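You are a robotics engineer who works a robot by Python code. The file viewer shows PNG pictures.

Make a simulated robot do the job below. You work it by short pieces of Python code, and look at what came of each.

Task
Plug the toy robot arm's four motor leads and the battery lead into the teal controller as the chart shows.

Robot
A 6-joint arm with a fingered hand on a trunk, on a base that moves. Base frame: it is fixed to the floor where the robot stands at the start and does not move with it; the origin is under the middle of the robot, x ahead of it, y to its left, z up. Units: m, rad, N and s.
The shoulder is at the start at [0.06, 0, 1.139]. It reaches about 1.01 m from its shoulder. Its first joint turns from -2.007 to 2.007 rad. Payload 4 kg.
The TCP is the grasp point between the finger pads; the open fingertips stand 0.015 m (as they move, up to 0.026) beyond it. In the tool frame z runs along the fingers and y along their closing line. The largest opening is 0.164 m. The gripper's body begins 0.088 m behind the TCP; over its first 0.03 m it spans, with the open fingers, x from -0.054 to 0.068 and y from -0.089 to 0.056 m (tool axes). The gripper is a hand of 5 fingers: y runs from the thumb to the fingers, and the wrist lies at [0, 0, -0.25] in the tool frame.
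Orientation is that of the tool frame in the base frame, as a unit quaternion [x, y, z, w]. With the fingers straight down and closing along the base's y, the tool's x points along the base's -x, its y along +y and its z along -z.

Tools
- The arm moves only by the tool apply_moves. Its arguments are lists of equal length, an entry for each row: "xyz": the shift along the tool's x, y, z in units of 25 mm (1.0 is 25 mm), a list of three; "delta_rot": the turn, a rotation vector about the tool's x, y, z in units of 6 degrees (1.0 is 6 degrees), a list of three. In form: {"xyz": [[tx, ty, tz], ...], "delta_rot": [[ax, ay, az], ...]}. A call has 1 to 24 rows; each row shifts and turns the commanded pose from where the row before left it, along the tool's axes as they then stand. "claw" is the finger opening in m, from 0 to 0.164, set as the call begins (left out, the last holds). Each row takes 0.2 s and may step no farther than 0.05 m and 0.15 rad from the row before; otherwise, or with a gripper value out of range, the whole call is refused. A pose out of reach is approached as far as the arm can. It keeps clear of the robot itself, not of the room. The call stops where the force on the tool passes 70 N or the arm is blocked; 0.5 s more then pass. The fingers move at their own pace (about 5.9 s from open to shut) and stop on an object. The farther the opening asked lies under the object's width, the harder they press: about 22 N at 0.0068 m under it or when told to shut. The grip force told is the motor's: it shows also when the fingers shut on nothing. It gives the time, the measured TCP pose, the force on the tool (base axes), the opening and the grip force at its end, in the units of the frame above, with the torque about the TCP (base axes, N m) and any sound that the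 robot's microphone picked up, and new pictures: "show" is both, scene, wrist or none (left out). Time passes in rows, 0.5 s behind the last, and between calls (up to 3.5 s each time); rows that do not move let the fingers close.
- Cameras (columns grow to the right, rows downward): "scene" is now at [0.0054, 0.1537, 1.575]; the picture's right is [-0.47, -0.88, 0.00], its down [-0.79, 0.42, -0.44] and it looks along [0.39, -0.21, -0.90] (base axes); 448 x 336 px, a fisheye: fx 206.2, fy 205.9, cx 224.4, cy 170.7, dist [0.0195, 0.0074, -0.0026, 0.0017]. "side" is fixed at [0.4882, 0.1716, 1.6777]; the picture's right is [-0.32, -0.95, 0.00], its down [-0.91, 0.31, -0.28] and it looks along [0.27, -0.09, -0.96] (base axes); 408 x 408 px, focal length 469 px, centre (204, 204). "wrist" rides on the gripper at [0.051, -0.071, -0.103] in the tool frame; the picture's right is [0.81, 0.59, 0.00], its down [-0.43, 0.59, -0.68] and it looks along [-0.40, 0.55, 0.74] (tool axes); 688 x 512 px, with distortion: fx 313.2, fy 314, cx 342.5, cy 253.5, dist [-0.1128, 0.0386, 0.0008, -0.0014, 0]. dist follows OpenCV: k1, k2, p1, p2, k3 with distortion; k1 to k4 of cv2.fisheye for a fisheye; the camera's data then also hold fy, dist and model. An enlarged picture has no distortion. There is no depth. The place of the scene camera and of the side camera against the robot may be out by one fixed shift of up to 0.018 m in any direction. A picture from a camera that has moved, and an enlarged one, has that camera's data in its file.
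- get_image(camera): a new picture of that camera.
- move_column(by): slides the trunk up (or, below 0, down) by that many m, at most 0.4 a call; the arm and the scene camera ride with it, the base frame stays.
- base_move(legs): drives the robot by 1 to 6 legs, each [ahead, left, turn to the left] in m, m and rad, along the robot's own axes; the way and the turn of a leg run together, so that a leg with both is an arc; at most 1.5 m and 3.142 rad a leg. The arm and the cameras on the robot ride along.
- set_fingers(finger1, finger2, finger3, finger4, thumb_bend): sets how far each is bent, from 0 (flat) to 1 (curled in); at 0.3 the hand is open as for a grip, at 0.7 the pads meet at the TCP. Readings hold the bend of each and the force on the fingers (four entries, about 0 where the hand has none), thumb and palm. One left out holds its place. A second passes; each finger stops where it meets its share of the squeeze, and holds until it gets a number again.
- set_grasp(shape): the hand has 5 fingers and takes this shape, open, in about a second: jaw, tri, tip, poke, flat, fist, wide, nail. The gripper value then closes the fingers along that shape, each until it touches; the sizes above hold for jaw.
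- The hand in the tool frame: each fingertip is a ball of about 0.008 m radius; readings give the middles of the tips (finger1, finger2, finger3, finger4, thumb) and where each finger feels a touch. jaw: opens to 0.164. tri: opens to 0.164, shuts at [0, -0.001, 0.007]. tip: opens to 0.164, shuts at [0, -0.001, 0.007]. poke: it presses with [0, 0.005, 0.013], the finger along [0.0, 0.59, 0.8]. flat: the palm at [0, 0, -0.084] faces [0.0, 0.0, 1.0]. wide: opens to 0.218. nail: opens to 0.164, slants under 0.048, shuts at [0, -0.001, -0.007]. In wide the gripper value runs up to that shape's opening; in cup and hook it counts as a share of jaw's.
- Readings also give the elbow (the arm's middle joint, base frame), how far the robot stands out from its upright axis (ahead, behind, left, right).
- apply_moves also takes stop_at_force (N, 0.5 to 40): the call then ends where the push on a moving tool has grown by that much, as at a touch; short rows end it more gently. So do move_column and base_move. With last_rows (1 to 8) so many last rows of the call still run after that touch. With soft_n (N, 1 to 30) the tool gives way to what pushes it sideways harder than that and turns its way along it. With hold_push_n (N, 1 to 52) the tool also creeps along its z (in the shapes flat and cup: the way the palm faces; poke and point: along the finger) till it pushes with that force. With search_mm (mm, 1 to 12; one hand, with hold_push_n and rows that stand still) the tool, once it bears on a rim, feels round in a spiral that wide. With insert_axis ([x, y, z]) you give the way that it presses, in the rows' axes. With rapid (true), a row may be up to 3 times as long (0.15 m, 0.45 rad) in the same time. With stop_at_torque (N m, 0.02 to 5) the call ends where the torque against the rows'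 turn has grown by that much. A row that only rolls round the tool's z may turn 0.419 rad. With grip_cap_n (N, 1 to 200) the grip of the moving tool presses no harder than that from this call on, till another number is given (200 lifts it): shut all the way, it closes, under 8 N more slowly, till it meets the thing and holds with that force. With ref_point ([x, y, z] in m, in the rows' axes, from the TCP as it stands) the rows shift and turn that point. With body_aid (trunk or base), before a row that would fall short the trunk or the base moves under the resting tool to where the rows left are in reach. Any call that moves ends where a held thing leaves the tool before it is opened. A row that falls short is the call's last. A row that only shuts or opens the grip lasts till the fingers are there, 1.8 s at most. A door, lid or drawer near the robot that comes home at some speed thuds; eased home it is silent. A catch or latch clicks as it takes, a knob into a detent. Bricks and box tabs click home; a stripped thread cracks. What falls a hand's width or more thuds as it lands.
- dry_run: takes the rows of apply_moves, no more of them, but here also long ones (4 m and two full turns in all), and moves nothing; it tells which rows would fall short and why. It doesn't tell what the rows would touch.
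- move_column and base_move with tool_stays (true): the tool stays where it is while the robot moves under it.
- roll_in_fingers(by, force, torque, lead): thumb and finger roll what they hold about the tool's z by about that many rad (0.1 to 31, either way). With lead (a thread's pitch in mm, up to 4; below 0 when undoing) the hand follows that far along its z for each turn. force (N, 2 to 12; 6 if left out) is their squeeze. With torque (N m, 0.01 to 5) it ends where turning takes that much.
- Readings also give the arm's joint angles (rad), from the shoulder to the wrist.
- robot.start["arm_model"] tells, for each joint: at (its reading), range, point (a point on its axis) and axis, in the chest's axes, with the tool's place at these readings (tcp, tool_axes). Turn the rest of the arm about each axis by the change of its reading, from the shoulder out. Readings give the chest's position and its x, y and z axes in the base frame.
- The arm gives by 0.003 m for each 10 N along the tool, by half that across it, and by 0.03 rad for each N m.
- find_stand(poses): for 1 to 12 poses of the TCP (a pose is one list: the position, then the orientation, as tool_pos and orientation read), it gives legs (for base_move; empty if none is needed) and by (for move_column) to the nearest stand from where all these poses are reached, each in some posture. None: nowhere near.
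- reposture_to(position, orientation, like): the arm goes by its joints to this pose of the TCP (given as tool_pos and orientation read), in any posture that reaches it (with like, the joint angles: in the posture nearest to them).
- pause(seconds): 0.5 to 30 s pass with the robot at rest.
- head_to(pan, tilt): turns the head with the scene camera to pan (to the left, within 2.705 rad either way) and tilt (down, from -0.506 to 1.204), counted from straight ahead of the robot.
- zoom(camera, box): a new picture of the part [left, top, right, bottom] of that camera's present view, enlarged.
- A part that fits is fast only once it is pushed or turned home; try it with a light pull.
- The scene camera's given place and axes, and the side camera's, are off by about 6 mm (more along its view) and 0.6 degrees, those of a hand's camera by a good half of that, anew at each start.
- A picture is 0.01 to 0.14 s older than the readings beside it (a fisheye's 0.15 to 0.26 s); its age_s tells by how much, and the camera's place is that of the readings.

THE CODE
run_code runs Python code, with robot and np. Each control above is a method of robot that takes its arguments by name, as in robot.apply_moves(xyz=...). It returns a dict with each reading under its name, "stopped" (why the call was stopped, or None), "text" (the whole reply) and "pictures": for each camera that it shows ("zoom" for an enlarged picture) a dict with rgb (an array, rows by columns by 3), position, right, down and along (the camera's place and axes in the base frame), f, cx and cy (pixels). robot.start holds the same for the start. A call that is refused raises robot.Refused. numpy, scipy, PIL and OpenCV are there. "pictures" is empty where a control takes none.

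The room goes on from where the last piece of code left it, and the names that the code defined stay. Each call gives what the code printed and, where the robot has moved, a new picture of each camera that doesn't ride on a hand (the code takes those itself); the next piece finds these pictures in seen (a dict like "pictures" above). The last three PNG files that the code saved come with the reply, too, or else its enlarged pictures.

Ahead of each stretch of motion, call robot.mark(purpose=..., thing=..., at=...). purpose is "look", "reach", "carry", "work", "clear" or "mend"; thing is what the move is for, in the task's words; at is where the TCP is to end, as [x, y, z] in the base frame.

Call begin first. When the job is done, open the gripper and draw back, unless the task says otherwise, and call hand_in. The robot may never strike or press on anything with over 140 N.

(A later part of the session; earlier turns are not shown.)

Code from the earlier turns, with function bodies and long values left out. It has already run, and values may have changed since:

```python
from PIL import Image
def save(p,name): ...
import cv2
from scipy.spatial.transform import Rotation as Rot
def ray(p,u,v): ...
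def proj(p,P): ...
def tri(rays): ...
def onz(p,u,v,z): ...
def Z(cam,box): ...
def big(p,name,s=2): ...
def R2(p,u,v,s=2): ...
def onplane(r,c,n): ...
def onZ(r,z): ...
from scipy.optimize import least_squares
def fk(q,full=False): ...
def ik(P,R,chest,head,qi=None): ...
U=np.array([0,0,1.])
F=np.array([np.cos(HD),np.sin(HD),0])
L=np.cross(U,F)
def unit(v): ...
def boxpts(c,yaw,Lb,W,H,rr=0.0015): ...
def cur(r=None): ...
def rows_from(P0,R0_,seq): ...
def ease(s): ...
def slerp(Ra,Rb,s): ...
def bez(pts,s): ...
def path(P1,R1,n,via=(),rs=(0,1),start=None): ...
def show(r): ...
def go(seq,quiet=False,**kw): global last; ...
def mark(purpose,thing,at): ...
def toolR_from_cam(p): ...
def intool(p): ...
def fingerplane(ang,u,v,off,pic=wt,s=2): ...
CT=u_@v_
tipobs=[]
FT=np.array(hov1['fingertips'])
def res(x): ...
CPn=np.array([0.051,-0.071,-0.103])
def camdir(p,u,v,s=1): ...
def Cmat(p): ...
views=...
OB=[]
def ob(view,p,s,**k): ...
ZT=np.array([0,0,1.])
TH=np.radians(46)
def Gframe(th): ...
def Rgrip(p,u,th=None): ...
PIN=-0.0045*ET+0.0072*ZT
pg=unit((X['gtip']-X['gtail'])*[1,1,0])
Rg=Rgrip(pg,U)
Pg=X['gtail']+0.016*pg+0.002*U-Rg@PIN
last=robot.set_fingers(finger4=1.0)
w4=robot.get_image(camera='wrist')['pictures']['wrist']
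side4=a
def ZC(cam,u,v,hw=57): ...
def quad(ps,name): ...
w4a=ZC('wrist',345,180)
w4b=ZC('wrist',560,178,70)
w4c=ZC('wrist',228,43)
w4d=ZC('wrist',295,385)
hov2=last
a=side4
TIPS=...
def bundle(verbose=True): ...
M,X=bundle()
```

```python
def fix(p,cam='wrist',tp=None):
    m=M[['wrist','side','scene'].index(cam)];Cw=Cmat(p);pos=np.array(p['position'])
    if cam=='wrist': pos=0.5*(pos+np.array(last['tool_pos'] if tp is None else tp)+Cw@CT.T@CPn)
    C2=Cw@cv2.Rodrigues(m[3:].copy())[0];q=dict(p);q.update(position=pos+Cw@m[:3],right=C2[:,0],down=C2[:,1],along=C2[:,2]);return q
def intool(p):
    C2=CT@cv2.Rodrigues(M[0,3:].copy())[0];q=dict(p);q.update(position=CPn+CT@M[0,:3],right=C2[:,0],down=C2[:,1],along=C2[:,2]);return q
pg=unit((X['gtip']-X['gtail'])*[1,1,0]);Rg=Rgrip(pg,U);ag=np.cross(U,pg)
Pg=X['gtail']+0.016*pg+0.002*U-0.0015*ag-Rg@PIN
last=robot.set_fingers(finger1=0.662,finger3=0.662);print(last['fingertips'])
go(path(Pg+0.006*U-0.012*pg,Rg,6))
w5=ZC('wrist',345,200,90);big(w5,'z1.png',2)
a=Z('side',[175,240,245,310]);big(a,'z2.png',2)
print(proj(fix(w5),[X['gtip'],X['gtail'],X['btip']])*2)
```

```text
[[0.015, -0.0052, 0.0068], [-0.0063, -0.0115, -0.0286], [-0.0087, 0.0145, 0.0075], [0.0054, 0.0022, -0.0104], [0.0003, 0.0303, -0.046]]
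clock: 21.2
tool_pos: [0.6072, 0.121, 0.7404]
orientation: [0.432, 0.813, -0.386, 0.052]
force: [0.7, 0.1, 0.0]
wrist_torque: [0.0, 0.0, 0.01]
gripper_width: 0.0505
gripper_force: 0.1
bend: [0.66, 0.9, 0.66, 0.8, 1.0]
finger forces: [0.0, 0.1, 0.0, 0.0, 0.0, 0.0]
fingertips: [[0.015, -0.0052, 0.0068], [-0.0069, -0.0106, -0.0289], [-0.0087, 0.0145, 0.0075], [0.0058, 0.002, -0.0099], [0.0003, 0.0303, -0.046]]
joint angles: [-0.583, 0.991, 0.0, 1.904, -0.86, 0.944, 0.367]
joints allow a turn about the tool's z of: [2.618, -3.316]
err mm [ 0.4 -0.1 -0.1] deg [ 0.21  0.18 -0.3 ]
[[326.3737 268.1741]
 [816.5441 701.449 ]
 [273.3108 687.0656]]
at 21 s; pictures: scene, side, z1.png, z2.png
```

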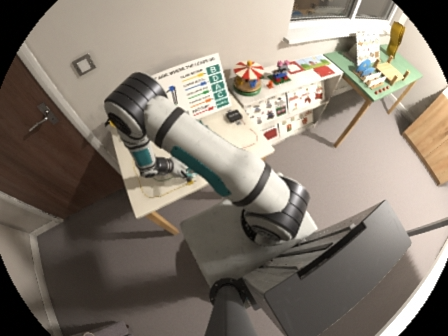

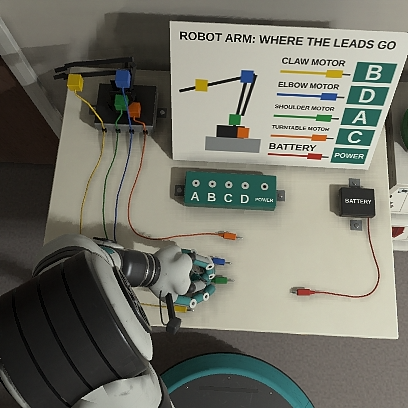

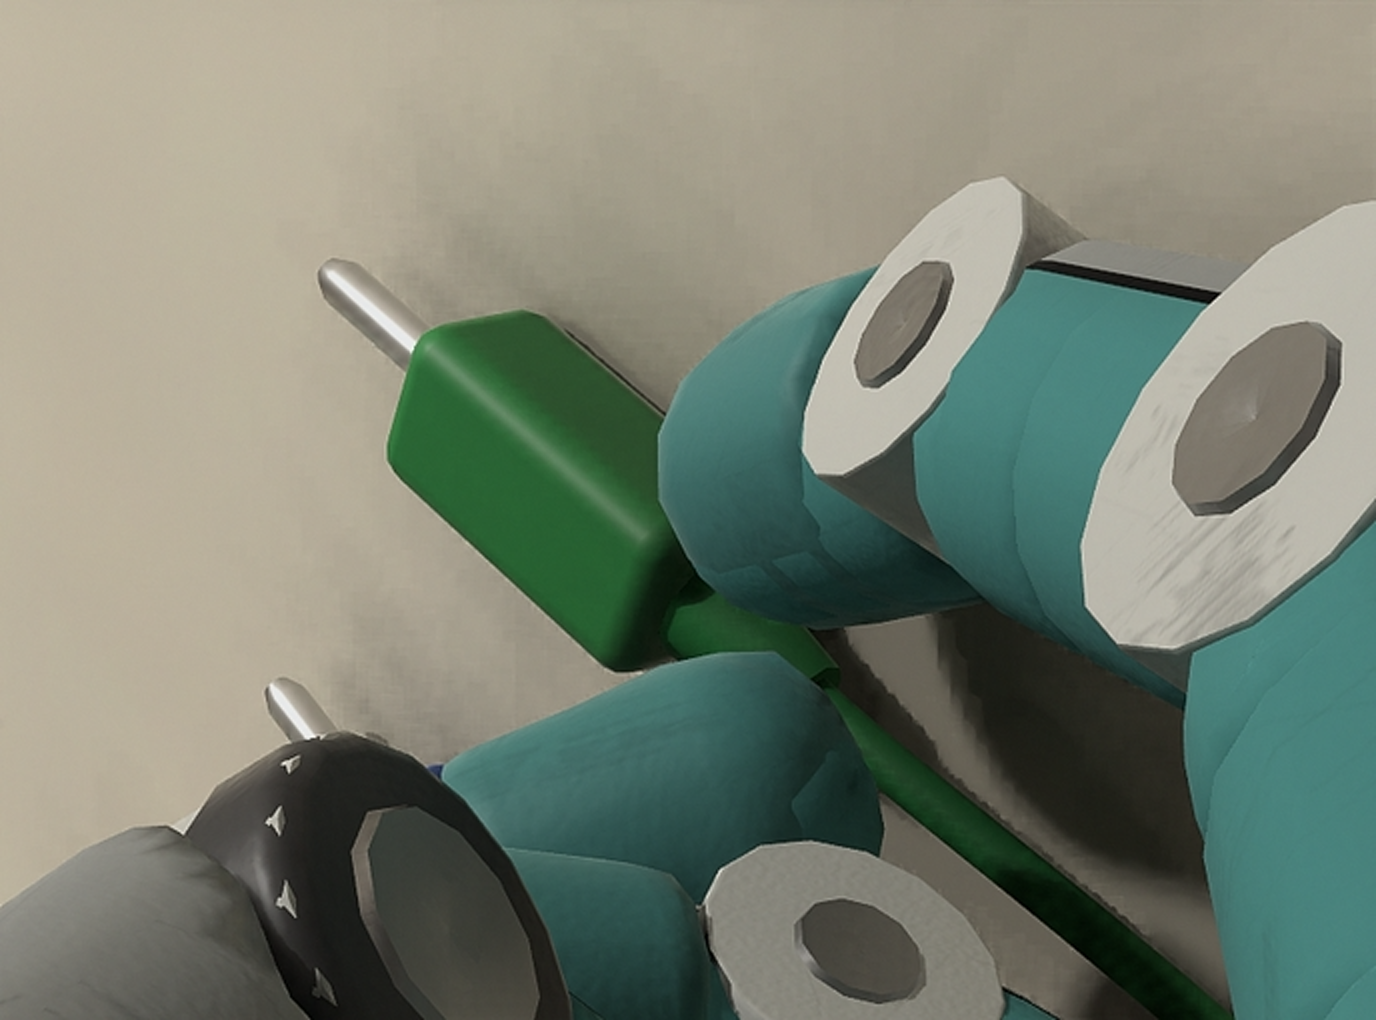

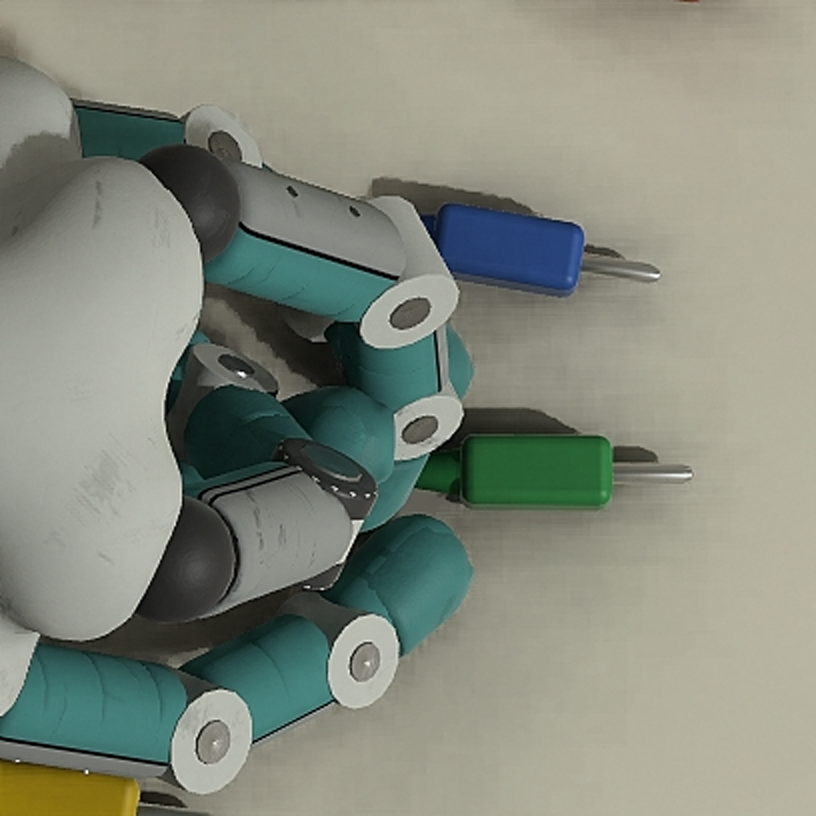

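```python
P,R=cur()
seq=[(P+a_*pg+b_*U-c_*ag,R) for a_,b_,c_ in ((0.003,-0.003,0.0005),(0.008,-0.0045,0.001),(0.0125,-0.005,0.001),(0.0125,-0.006,0.001),(0.0125,-0.0068,0.001),(0.0125,-0.0076,0.001))]
go(seq,stop_at_force=2.5)
w5=ZC('wrist',345,200,90);big(w5,'z1.png',2)
a=Z('side',[175,240,245,310]);big(a,'z2.png',2)
P,R=cur();print(P+np.array(last['fingertips'])@R.T)
print(proj(fix(w5),[X['gtip'],X['gtail'],X['btip']])*2)
```

```text
clock: 22.4
tool_pos: [0.6032, 0.1168, 0.7368]
orientation: [0.432, 0.813, -0.386, 0.052]
force: [-0.2, 0.4, 1.6]
wrist_torque: [0.01, 0.0, -0.02]
gripper_width: 0.0495
gripper_force: 0.9
bend: [0.66, 0.9, 0.66, 0.8, 1.0]
finger forces: [0.2, 0.0, 1.3, 0.0, 0.0, 0.0]
fingertips: [[0.0159, -0.0051, 0.0054], [-0.0068, -0.0103, -0.0307], [-0.0104, 0.0135, 0.0057], [0.0058, 0.002, -0.0099], [0.0003, 0.0303, -0.046]]
touch: [[0.016, 0.0003, 0.0148], -, [-0.0048, 0.014, 0.0166], -, -]
joint angles: [-0.574, 0.998, 0.0, 1.913, -0.876, 0.932, 0.379]
joints allow a turn about the tool's z of: [2.618, -3.316]
stopped in row 3: the force on the tool changed by as much as was asked; the commanded pose now lies on the row's line, as far along as the tool got
err mm [1.2 7.2 4. ] deg [0. 0. 0.]
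[[0.5882 0.122  0.7294]
 [0.6074 0.1296 0.767 ]
 [0.6183 0.1105 0.7293]
 [0.6036 0.128  0.7401]
 [0.637  0.1579 0.751 ]]
[[333.5335 343.4847]
 [834.433  795.8636]
 [279.8032 760.3553]]
at 22 s; pictures: scene, side, z1.png, z2.png
```

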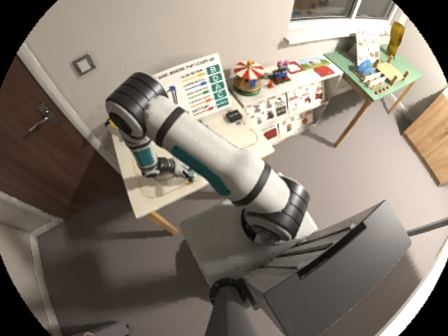

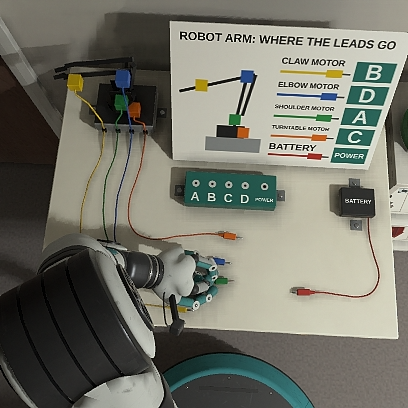

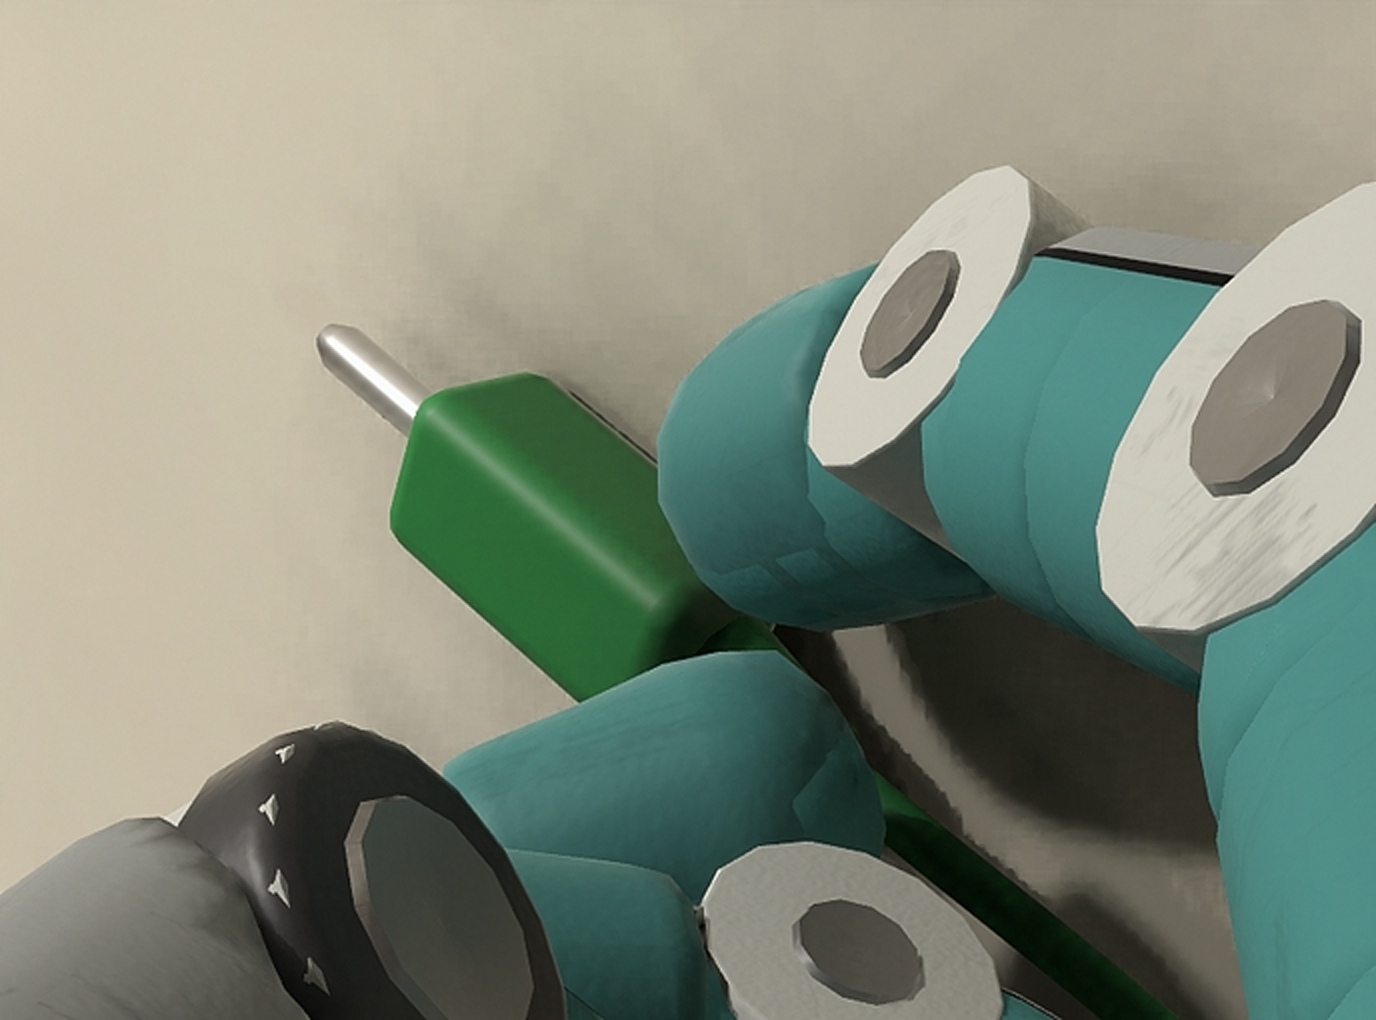

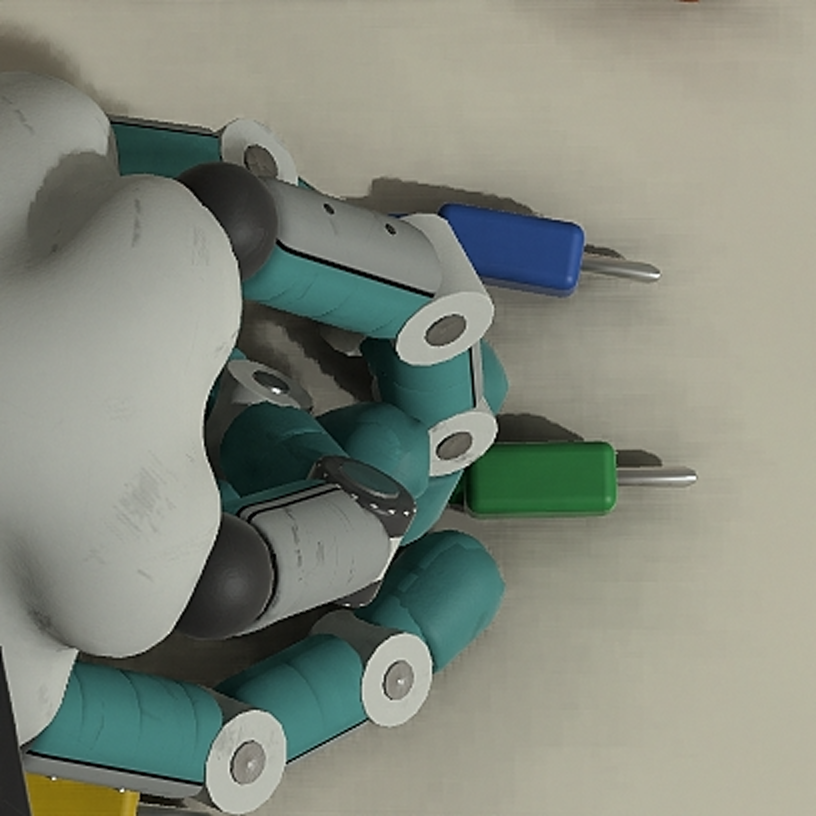

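```python
P,R=cur()
seq=[(P+a_*pg+b_*U+c_*ag,R) for a_,b_,c_ in ((0.0015,0.0008,0.0008),(0.005,0.0008,0.0008),(0.0075,0.0003,0.0008))]
go(seq,stop_at_force=4)
w5=ZC('wrist',345,200,90);big(w5,'z1.png',2)
a=Z('side',[175,240,245,310]);big(a,'z2.png',2)
```

```text
clock: 23.6
tool_pos: [0.6034, 0.1143, 0.7363]
orientation: [0.432, 0.813, -0.386, 0.052]
force: [-0.4, 0.4, 0.5]
wrist_torque: [-0.04, -0.04, -0.02]
gripper_width: 0.0492
gripper_force: 0.4
bend: [0.66, 0.9, 0.66, 0.8, 1.0]
finger forces: [0.1, 0.1, 0.0, 0.0, 0.1, 0.0]
fingertips: [[0.0157, -0.0057, 0.0067], [-0.0068, -0.0103, -0.0307], [-0.0098, 0.012, 0.006], [0.006, 0.0013, -0.0097], [0.0002, 0.0296, -0.0444]]
joint angles: [-0.569, 0.998, 0.0, 1.915, -0.883, 0.93, 0.38]
joints allow a turn about the tool's z of: [2.618, -3.316]
stopped in row 3: the force on the tool changed by as much as was asked; the commanded pose now lies on the row's line, as far along as the tool got
err mm [ 2.   4.8 -0.8] deg [0. 0. 0.]
at 24 s; pictures: scene, side, z1.png, z2.png
```

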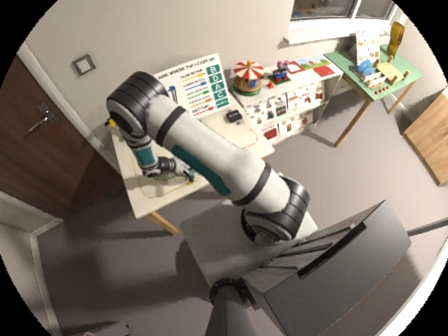

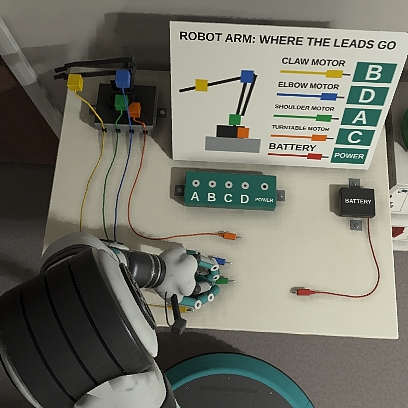

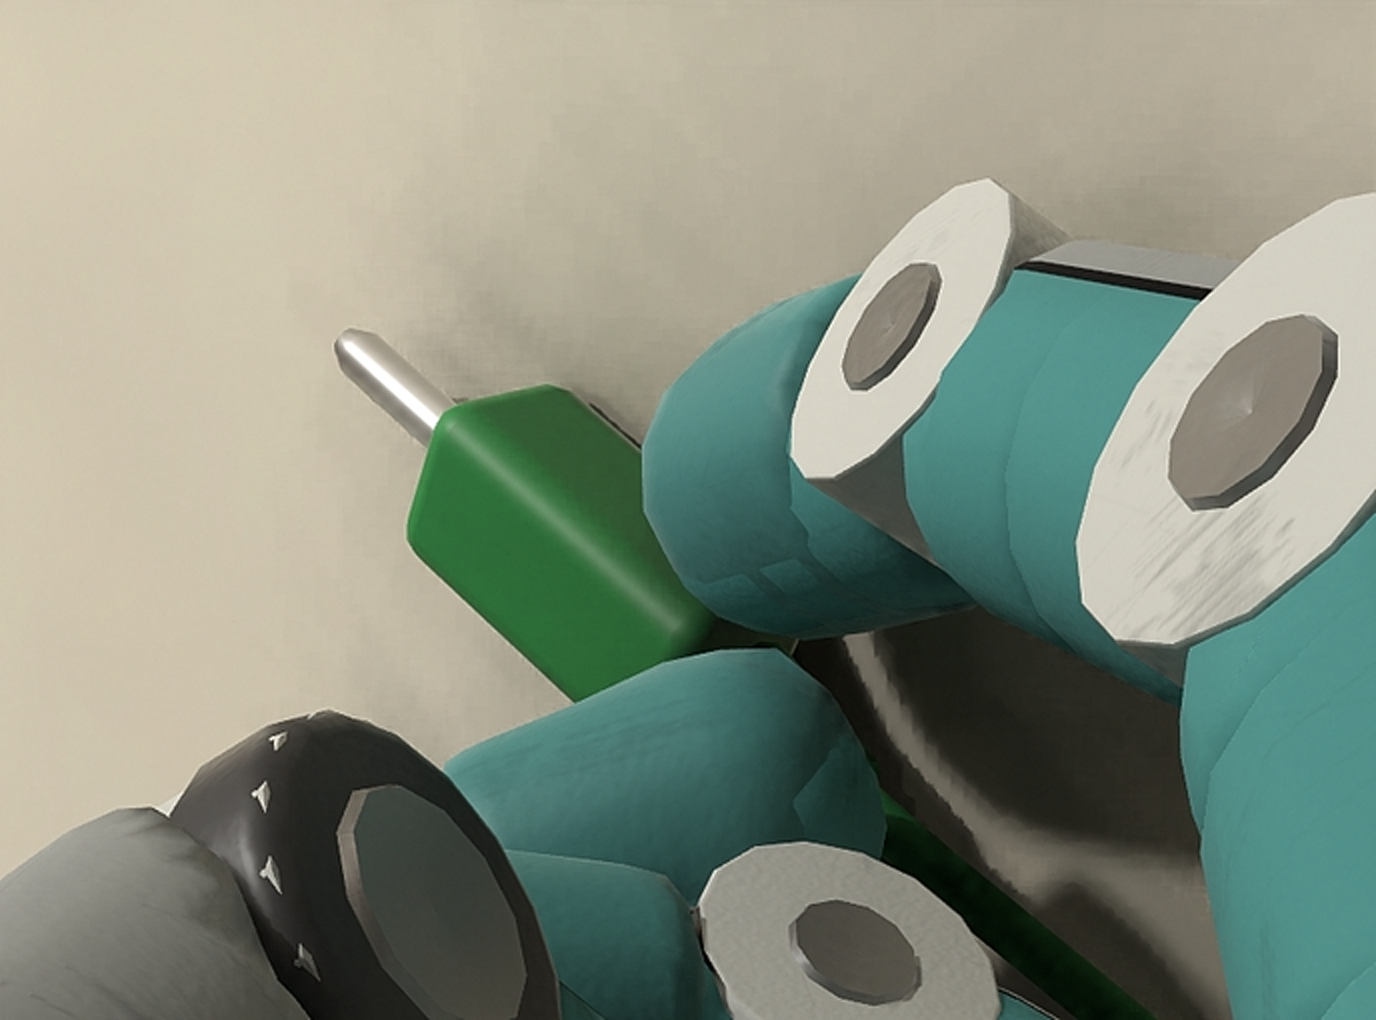

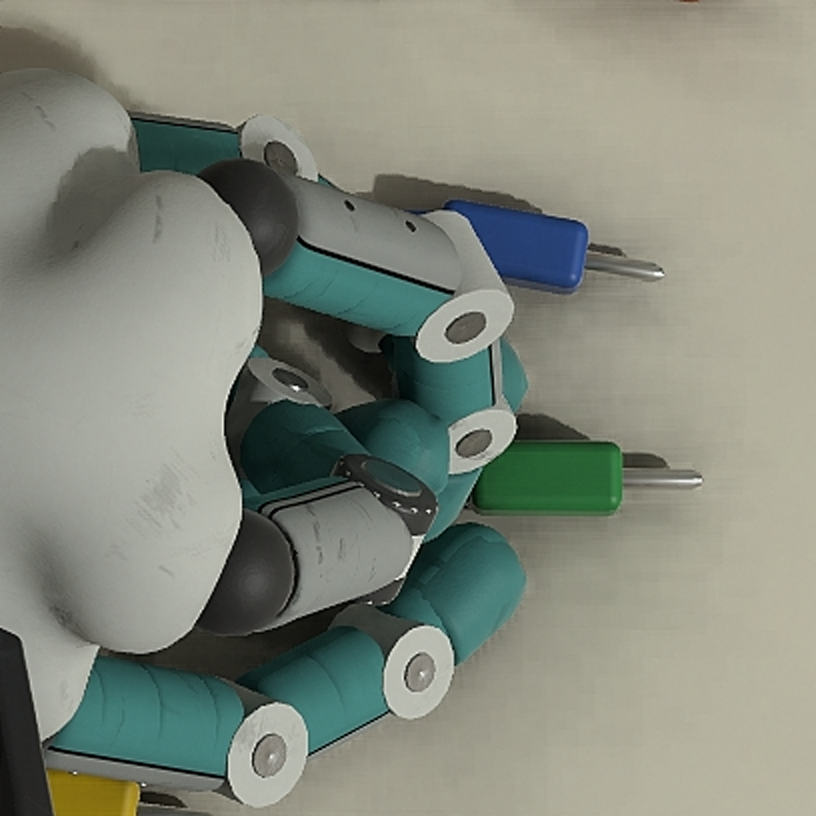

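```python
P,R=cur()
seq=[(P+a_*pg+b_*U+c_*ag,R) for a_,b_,c_ in ((0.0005,0.0016,0.0007),(0.003,0.0018,0.0007),(0.0058,0.0016,0.0007),(0.0058,0.0001,0.0007))]
go(seq)
w5=ZC('wrist',345,200,90);big(w5,'z1.png',2)
a=Z('side',[175,240,245,310]);big(a,'z2.png',2)
```

```text
clock: 24.9
tool_pos: [0.6011, 0.1082, 0.7358]
orientation: [0.432, 0.813, -0.386, 0.052]
force: [0.0, 0.3, 1.6]
wrist_torque: [0.02, 0.0, 0.0]
gripper_width: 0.0502
gripper_force: 1.1
bend: [0.67, 0.9, 0.67, 0.8, 1.0]
finger forces: [0.7, 0.1, 1.0, 0.0, 0.2, 0.1]
fingertips: [[0.0135, -0.005, 0.0062], [-0.0072, -0.011, -0.0294], [-0.0098, 0.012, 0.006], [0.0059, 0.0019, -0.0103], [0.0004, 0.0296, -0.0462]]
touch: [[0.0137, -0.0004, 0.0156], -, [-0.0054, 0.0137, 0.0155], -, -]
joint angles: [-0.557, 0.997, 0.0, 1.922, -0.895, 0.925, 0.384]
joints allow a turn about the tool's z of: [2.618, -3.316]
err mm [-1.  -0.4 -0.6] deg [0. 0. 0.]
at 25 s; pictures: scene, side, z1.png, z2.png
```

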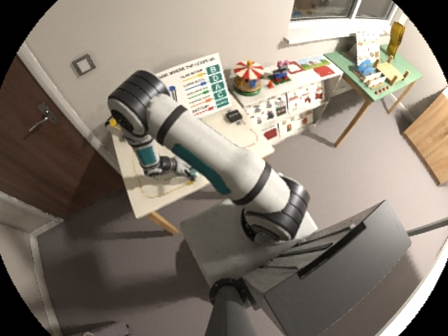

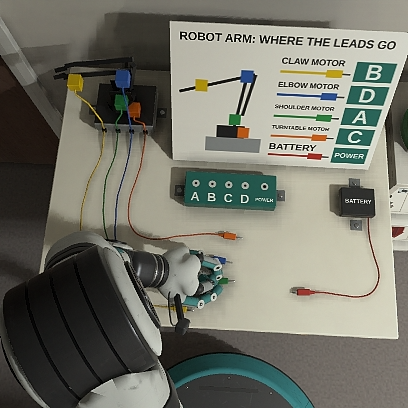

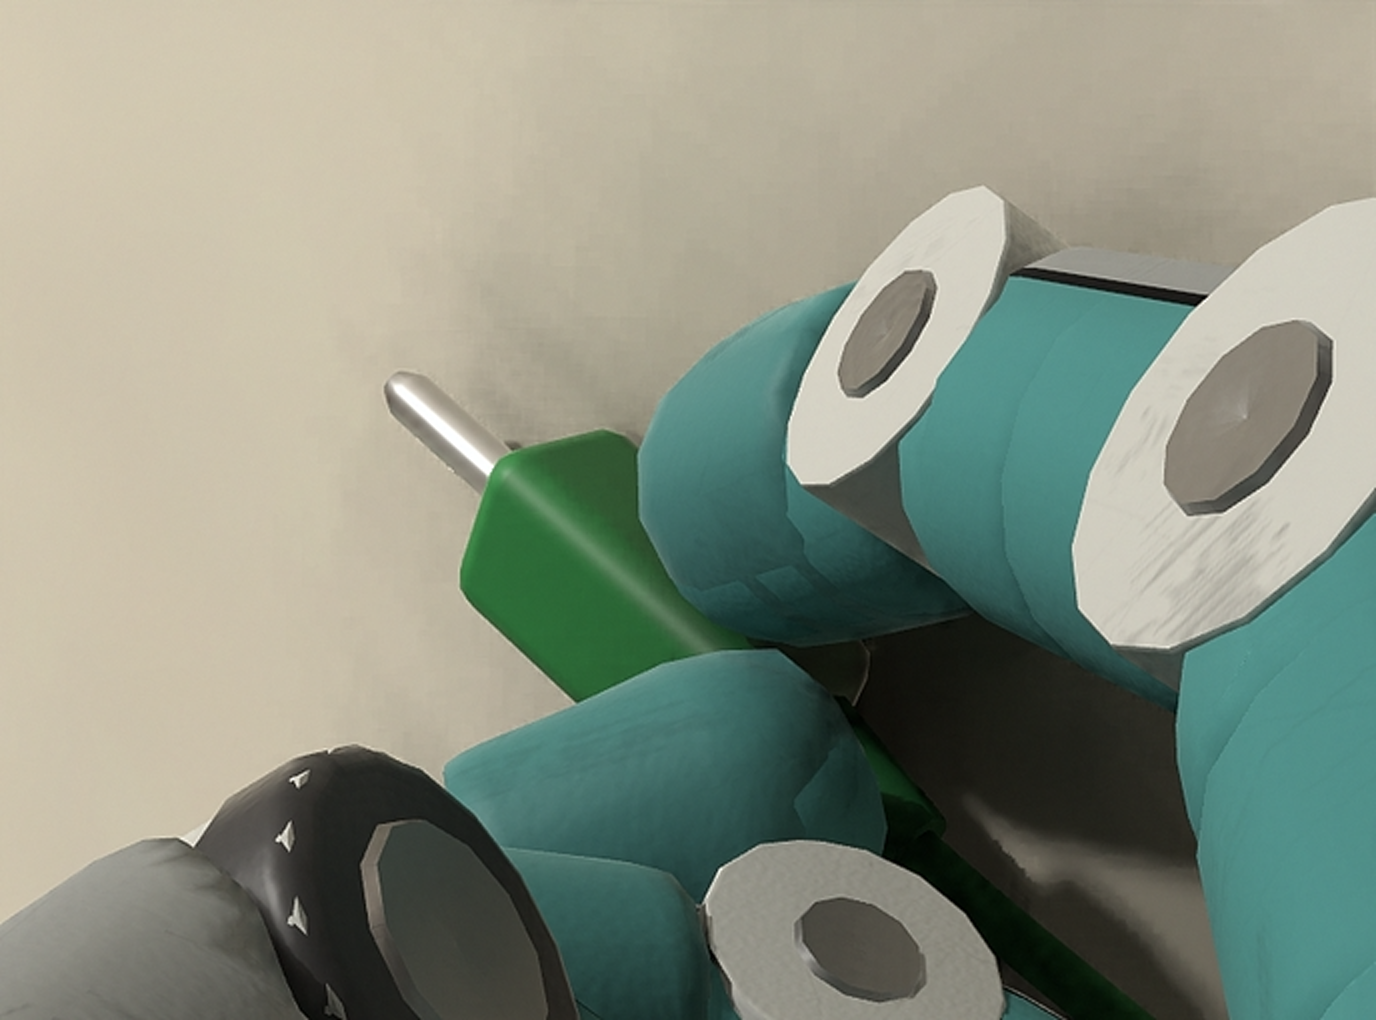

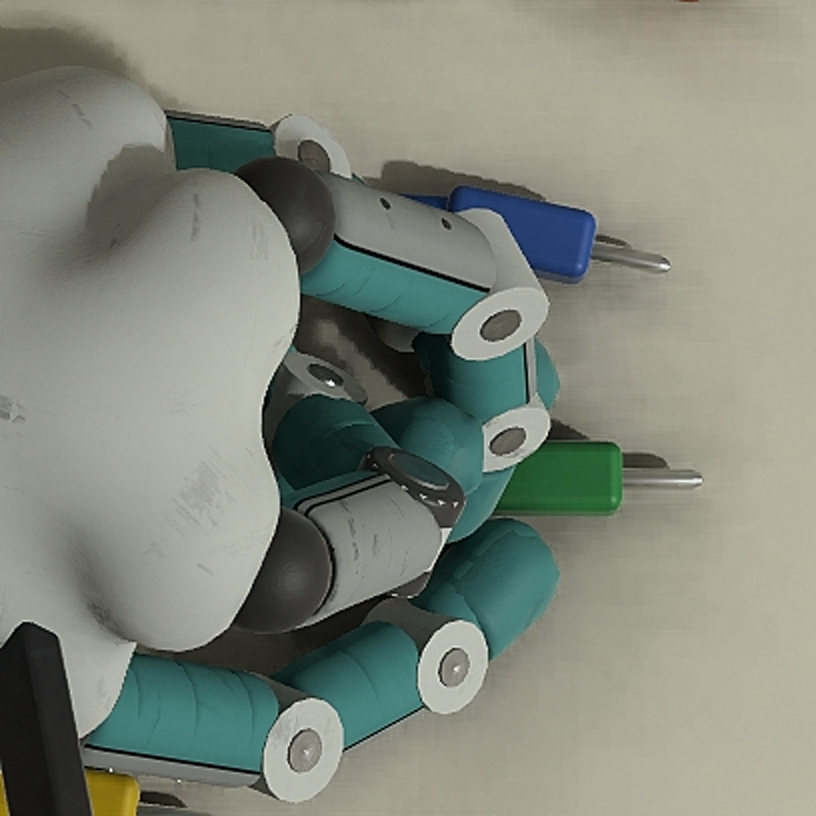

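```python
pre_g=w5;pre_last=last
last=robot.set_fingers(finger1=0.72,finger3=0.72);show(last)
w5=ZC('wrist',345,200,90);big(w5,'z1.png',2)
a=Z('side',[175,240,245,310]);big(a,'z2.png',2)
```

```text
clock: 25.9
tool_pos: [0.6031, 0.1082, 0.7358]
orientation: [0.432, 0.813, -0.386, 0.053]
force: [0.5, 0.2, 3.1]
mean force: [0.57, 0.44, 2.59]
wrist_torque: [0.0, 0.02, -0.02]
gripper_width: 0.0516
gripper_force: 5.9
bend: [0.66, 0.9, 0.69, 0.8, 1.0]
finger forces: [5.7, 0.1, 5.8, 0.0, 0.1, 0.0]
fingertips: [[0.0136, -0.0065, 0.0077], [-0.0072, -0.0107, -0.0307], [-0.0061, 0.0076, 0.0077], [0.0059, 0.0019, -0.0103], [0.0004, 0.0296, -0.0462]]
touch: [[0.0102, -0.0023, 0.0091], -, [-0.001, 0.0051, 0.0093], -, -]
joint angles: [-0.557, 0.997, 0.0, 1.92, -0.895, 0.925, 0.382]
at 26 s; pictures: scene, side, z1.png, z2.png
```

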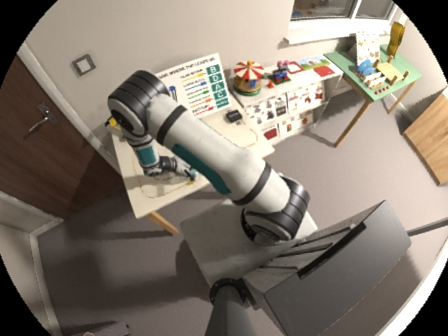

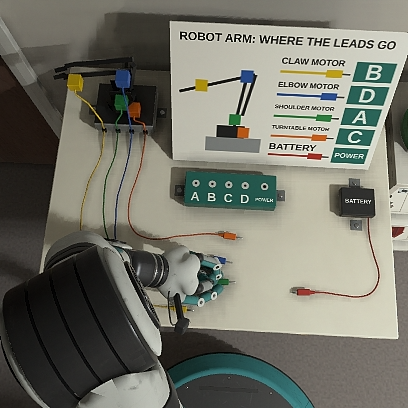

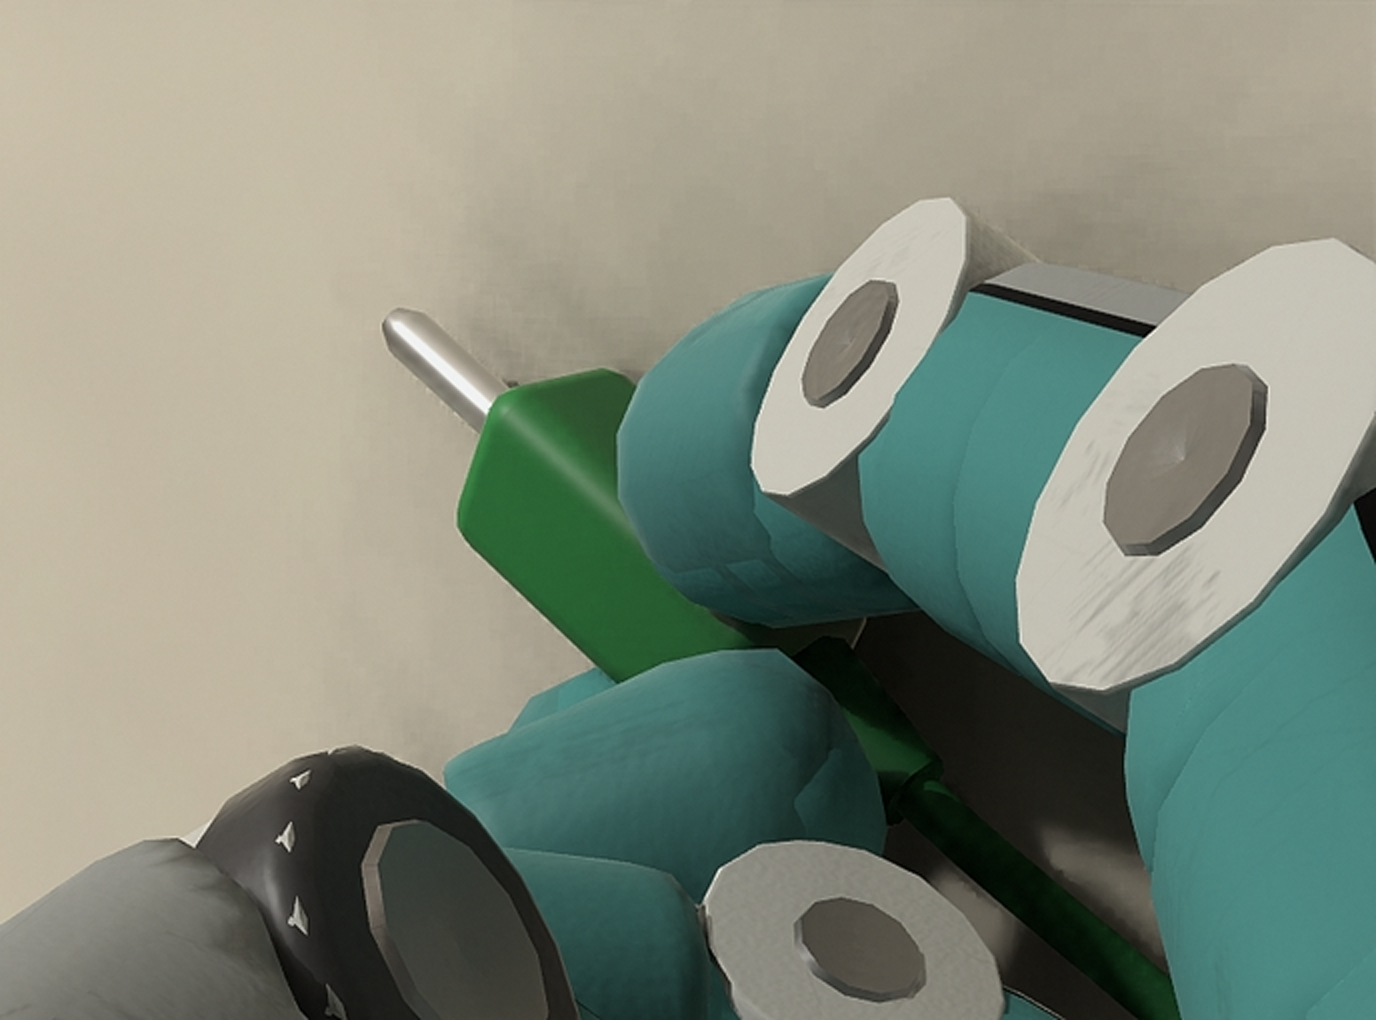

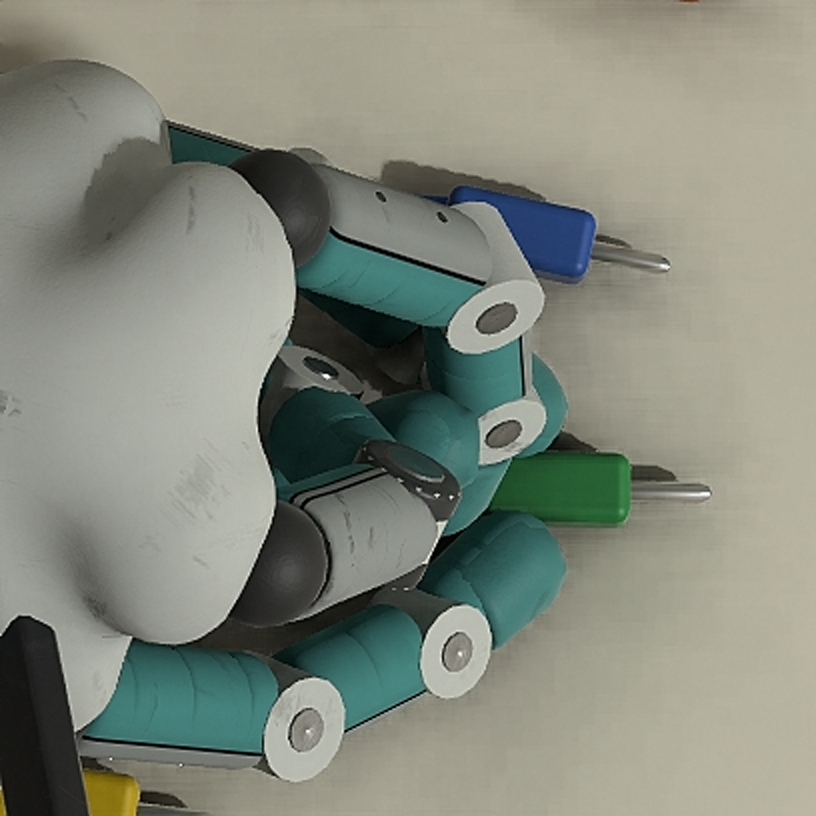

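```python
grip_g=w5;grip_last=last
P,R=cur()
tipw=onZ(R2(fix(w5),391,316),0.7248);TIP=R.T@(tipw-P);print('tip in tool',TIP,Gframe(TH).T@(TIP-PIN))
print('side',onZ(R2(fix(a,'side'),711,492),0.7248),tipw,tri([R2(fix(w5),391,316),R2(fix(a,'side'),711,492)]))
Ri=Rgrip(-U,-L)
mark('carry','green shoulder motor lead to socket A',X['A']-Ri@TIP)
go(path(P+0.035*U+0.012*F,R,5,via=[P+0.02*U]))
w5=ZC('wrist',345,200,90);big(w5,'z1.png',2)
a=Z('side',[175,230,245,300]);big(a,'z2.png',2)
```

```text
tip in tool [-0.0085 -0.0161  0.0344] [ 0.0353 -0.0027 -0.0026]
side [0.5876 0.0737 0.7248] [0.5879 0.0741 0.7248] (array([0.5878, 0.0737, 0.7245]), [0.0002, 0.0002])
clock: 27.3
tool_pos: [0.6147, 0.1038, 0.7707]
orientation: [0.432, 0.813, -0.386, 0.052]
force: [0.1, 0.1, -0.2]
wrist_torque: [0.02, 0.03, 0.01]
gripper_width: 0.0515
gripper_force: 4.0
bend: [0.65, 0.9, 0.69, 0.8, 1.0]
finger forces: [4.2, 0.1, 4.1, 0.0, 0.0, 0.0]
fingertips: [[0.0145, -0.0063, 0.008], [-0.0072, -0.0107, -0.0307], [-0.0035, 0.0087, 0.0072], [0.0057, 0.0009, -0.0109], [0.0003, 0.0304, -0.0465]]
touch: [[0.0096, -0.0028, 0.0076], -, [0.0014, 0.0049, 0.0074], -, -]
joint angles: [-0.543, 0.915, 0.0, 1.937, -0.871, 0.963, 0.318]
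joints allow a turn about the tool's z of: [2.618, -3.316]
err mm [ 0.5  0.1 -0.1] deg [ 0.05  0.09 -0.04]
at 27 s; pictures: scene, side, z1.png, z2.png
```

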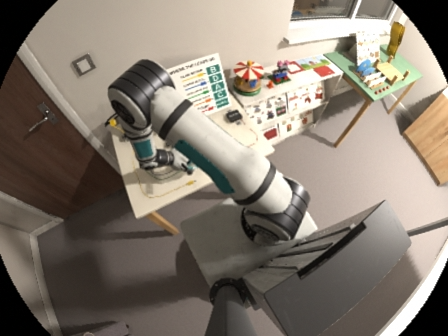

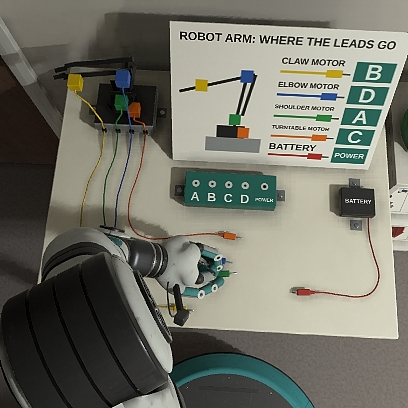

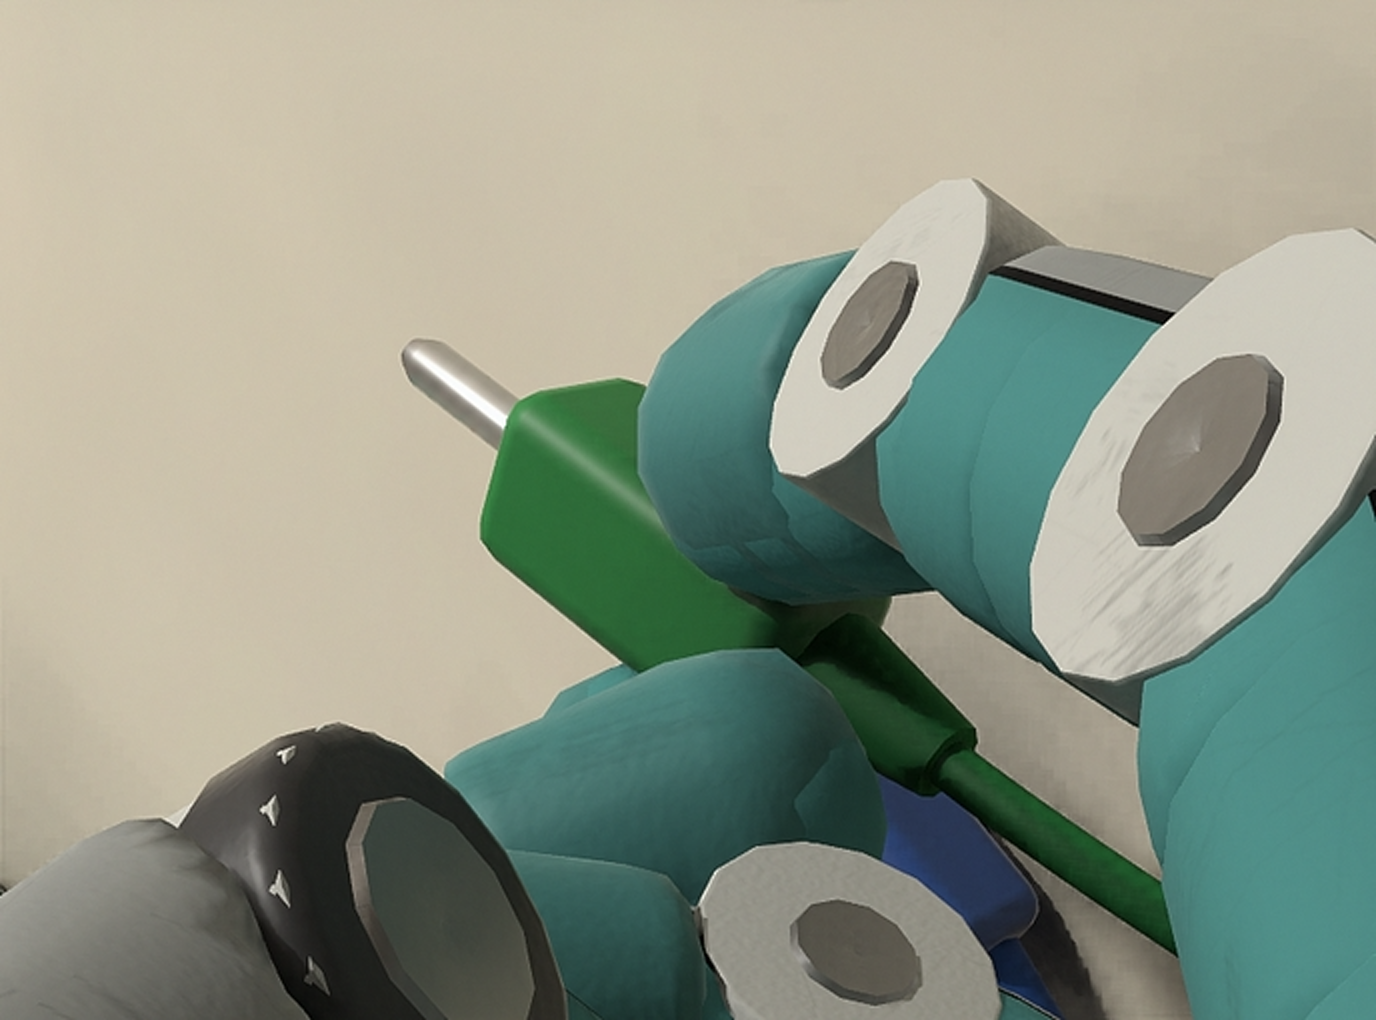

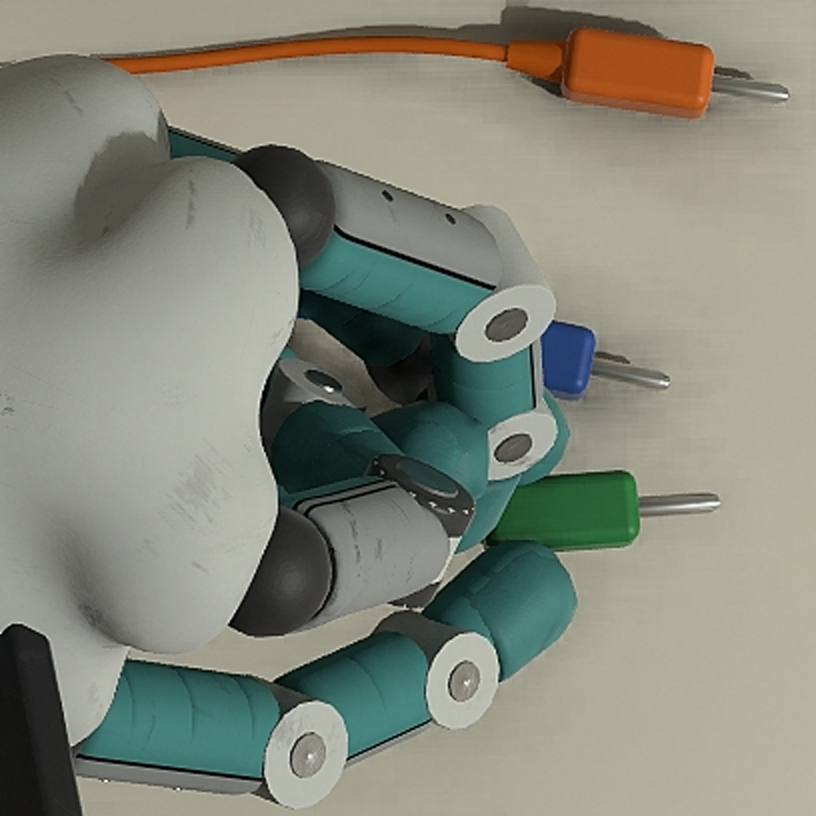

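```python
lift_g=w5;lift_a=a
def toolpose(p):
    Cw=Cmat(p);Rt=Cw@CT.T
    return 0.5*(np.array(p['position'])-Rt@CPn+np.array(last['tool_pos'])),Rt
Pt,Rt=toolpose(w5);wf=fix(w5);af=fix(a,'side')
tipw,e=tri([R2(wf,409,349),R2(af,720,502)]);print(e)
n1=np.cross(R2(wf,409,349)[1],R2(wf,948,763)[1]);n2=np.cross(R2(af,720,502)[1],R2(af,638,507.5)[1]);ax=unit(np.cross(n1,n2));ax*=np.sign(ax@pg)
TIP=Rt.T@(tipw-Pt);AX=Rt.T@ax;G=Gframe(TH);print(TIP,G.T@(TIP-PIN),G.T@AX)
print('tail dist',np.linalg.norm(tri([(tipw,ax),R2(wf,948,763)])[0]-tipw))
print('finger mid',G.T@(np.mean(np.array(last['fingertips'])[[0,2]],0)-PIN))
def align(R,ax,to=-U):
    v=R@ax;c=np.cross(v,to);return Rot.from_rotvec(unit(c)*np.arcsin(np.linalg.norm(c))).as_matrix()@R
Ri=align(Rgrip(-U,-L),AX)
Ph=X['A']+0.014*U-Ri@TIP
P,R=cur()
seq=path(Ph,Ri,22,via=[P+0.04*U+0.04*F,Ph+0.03*U-0.03*F],rs=(0,0.95))
print(robot.dry_run(**rows_from(*cur(),seq))['text'])
print(np.array([[(p+r_@TIP)@F,(p+r_@TIP)@L,(p+r_@TIP)[2]] for p,r_ in seq])[::2], max(np.linalg.norm(rows_from(*cur(),seq)['delta_rot'],axis=1))*np.radians(6))
```

```text
[0.0003, 0.0003]
[-0.0087 -0.0144  0.0347] [ 0.0345 -0.0038 -0.0014] [ 0.9968 -0.0042  0.0803]
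tail dist 0.04956837151875637
finger mid [ 0.0005 -0.0001 -0.0037]
every row is in reach
fingertips at the last pose, as now bent (base frame): [[0.792, 0.084, 0.798], [0.793, 0.042, 0.813], [0.814, 0.075, 0.797], [0.799, 0.068, 0.811], [0.818, 0.049, 0.849]]
[[0.5314 0.2901 0.7589]
 [0.5365 0.2913 0.761 ]
 [0.5481 0.2949 0.7648]
 [0.5676 0.3028 0.7693]
 [0.5947 0.3154 0.7732]
 [0.6262 0.3314 0.7756]
 [0.6573 0.3481 0.7759]
 [0.683  0.3622 0.7738]
 [0.7007 0.3719 0.77  ]
 [0.7106 0.3771 0.7657]
 [0.7147 0.3785 0.7628]] 0.11768273237859599
at 27 s; pictures: scene, side
```

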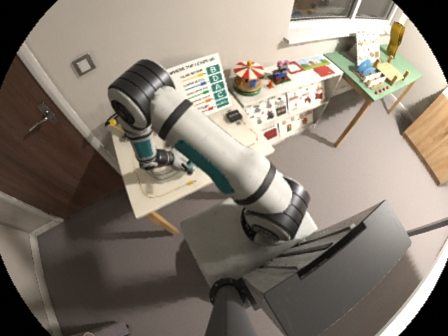

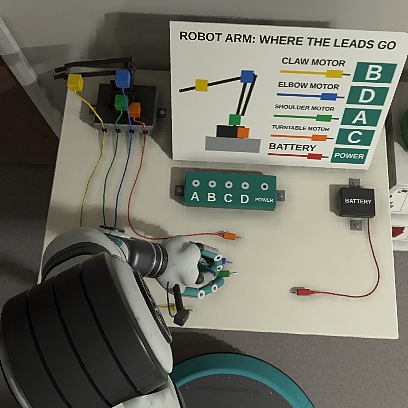

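```python
go(seq)
w6=ZC('wrist',345,200,90);big(w6,'z1.png',2)
a=Z('side',[150,130,260,240]);big(a,'z2.png',2)
sc=robot.get_image(camera='scene')['pictures']['scene'];u,v=proj(fix(sc,'scene'),X['A']+0.02*U)[0]
b=ZC('scene',u,v,20);big(b,'z3.png',2)
print(proj(fix(w6),[X['A'],X['B']])*2)
```

```text
clock: 32.0
tool_pos: [0.8014, 0.0709, 0.8002]
orientation: [0.461, 0.804, 0.366, -0.082]
force: [-0.4, 0.2, -0.4]
wrist_torque: [0.01, -0.02, -0.04]
gripper_width: 0.0528
gripper_force: 4.0
bend: [0.65, 0.9, 0.69, 0.8, 1.0]
finger forces: [4.3, 0.1, 4.2, 0.1, 0.0, 0.1]
fingertips: [[0.0145, -0.0063, 0.008], [-0.0072, -0.0107, -0.0307], [-0.0035, 0.0087, 0.0072], [0.0057, 0.0009, -0.0109], [0.0008, 0.0295, -0.0478]]
touch: [[0.0097, -0.0026, 0.0081], -, [0.0007, 0.0037, 0.0081], -, -]
joint angles: [0.122, 1.058, 0.0, 1.424, 0.885, 1.072, -1.655]
joints allow a turn about the tool's z of: [4.538, -1.222]
err mm [-3.   0.6  1.5] deg [ 0.07 -0.16  0.15]
[[ 270.0015  256.526 ]
 [-176.0996  318.2527]]
at 32 s; pictures: scene, side, z1.png, z2.png, z3.png
```

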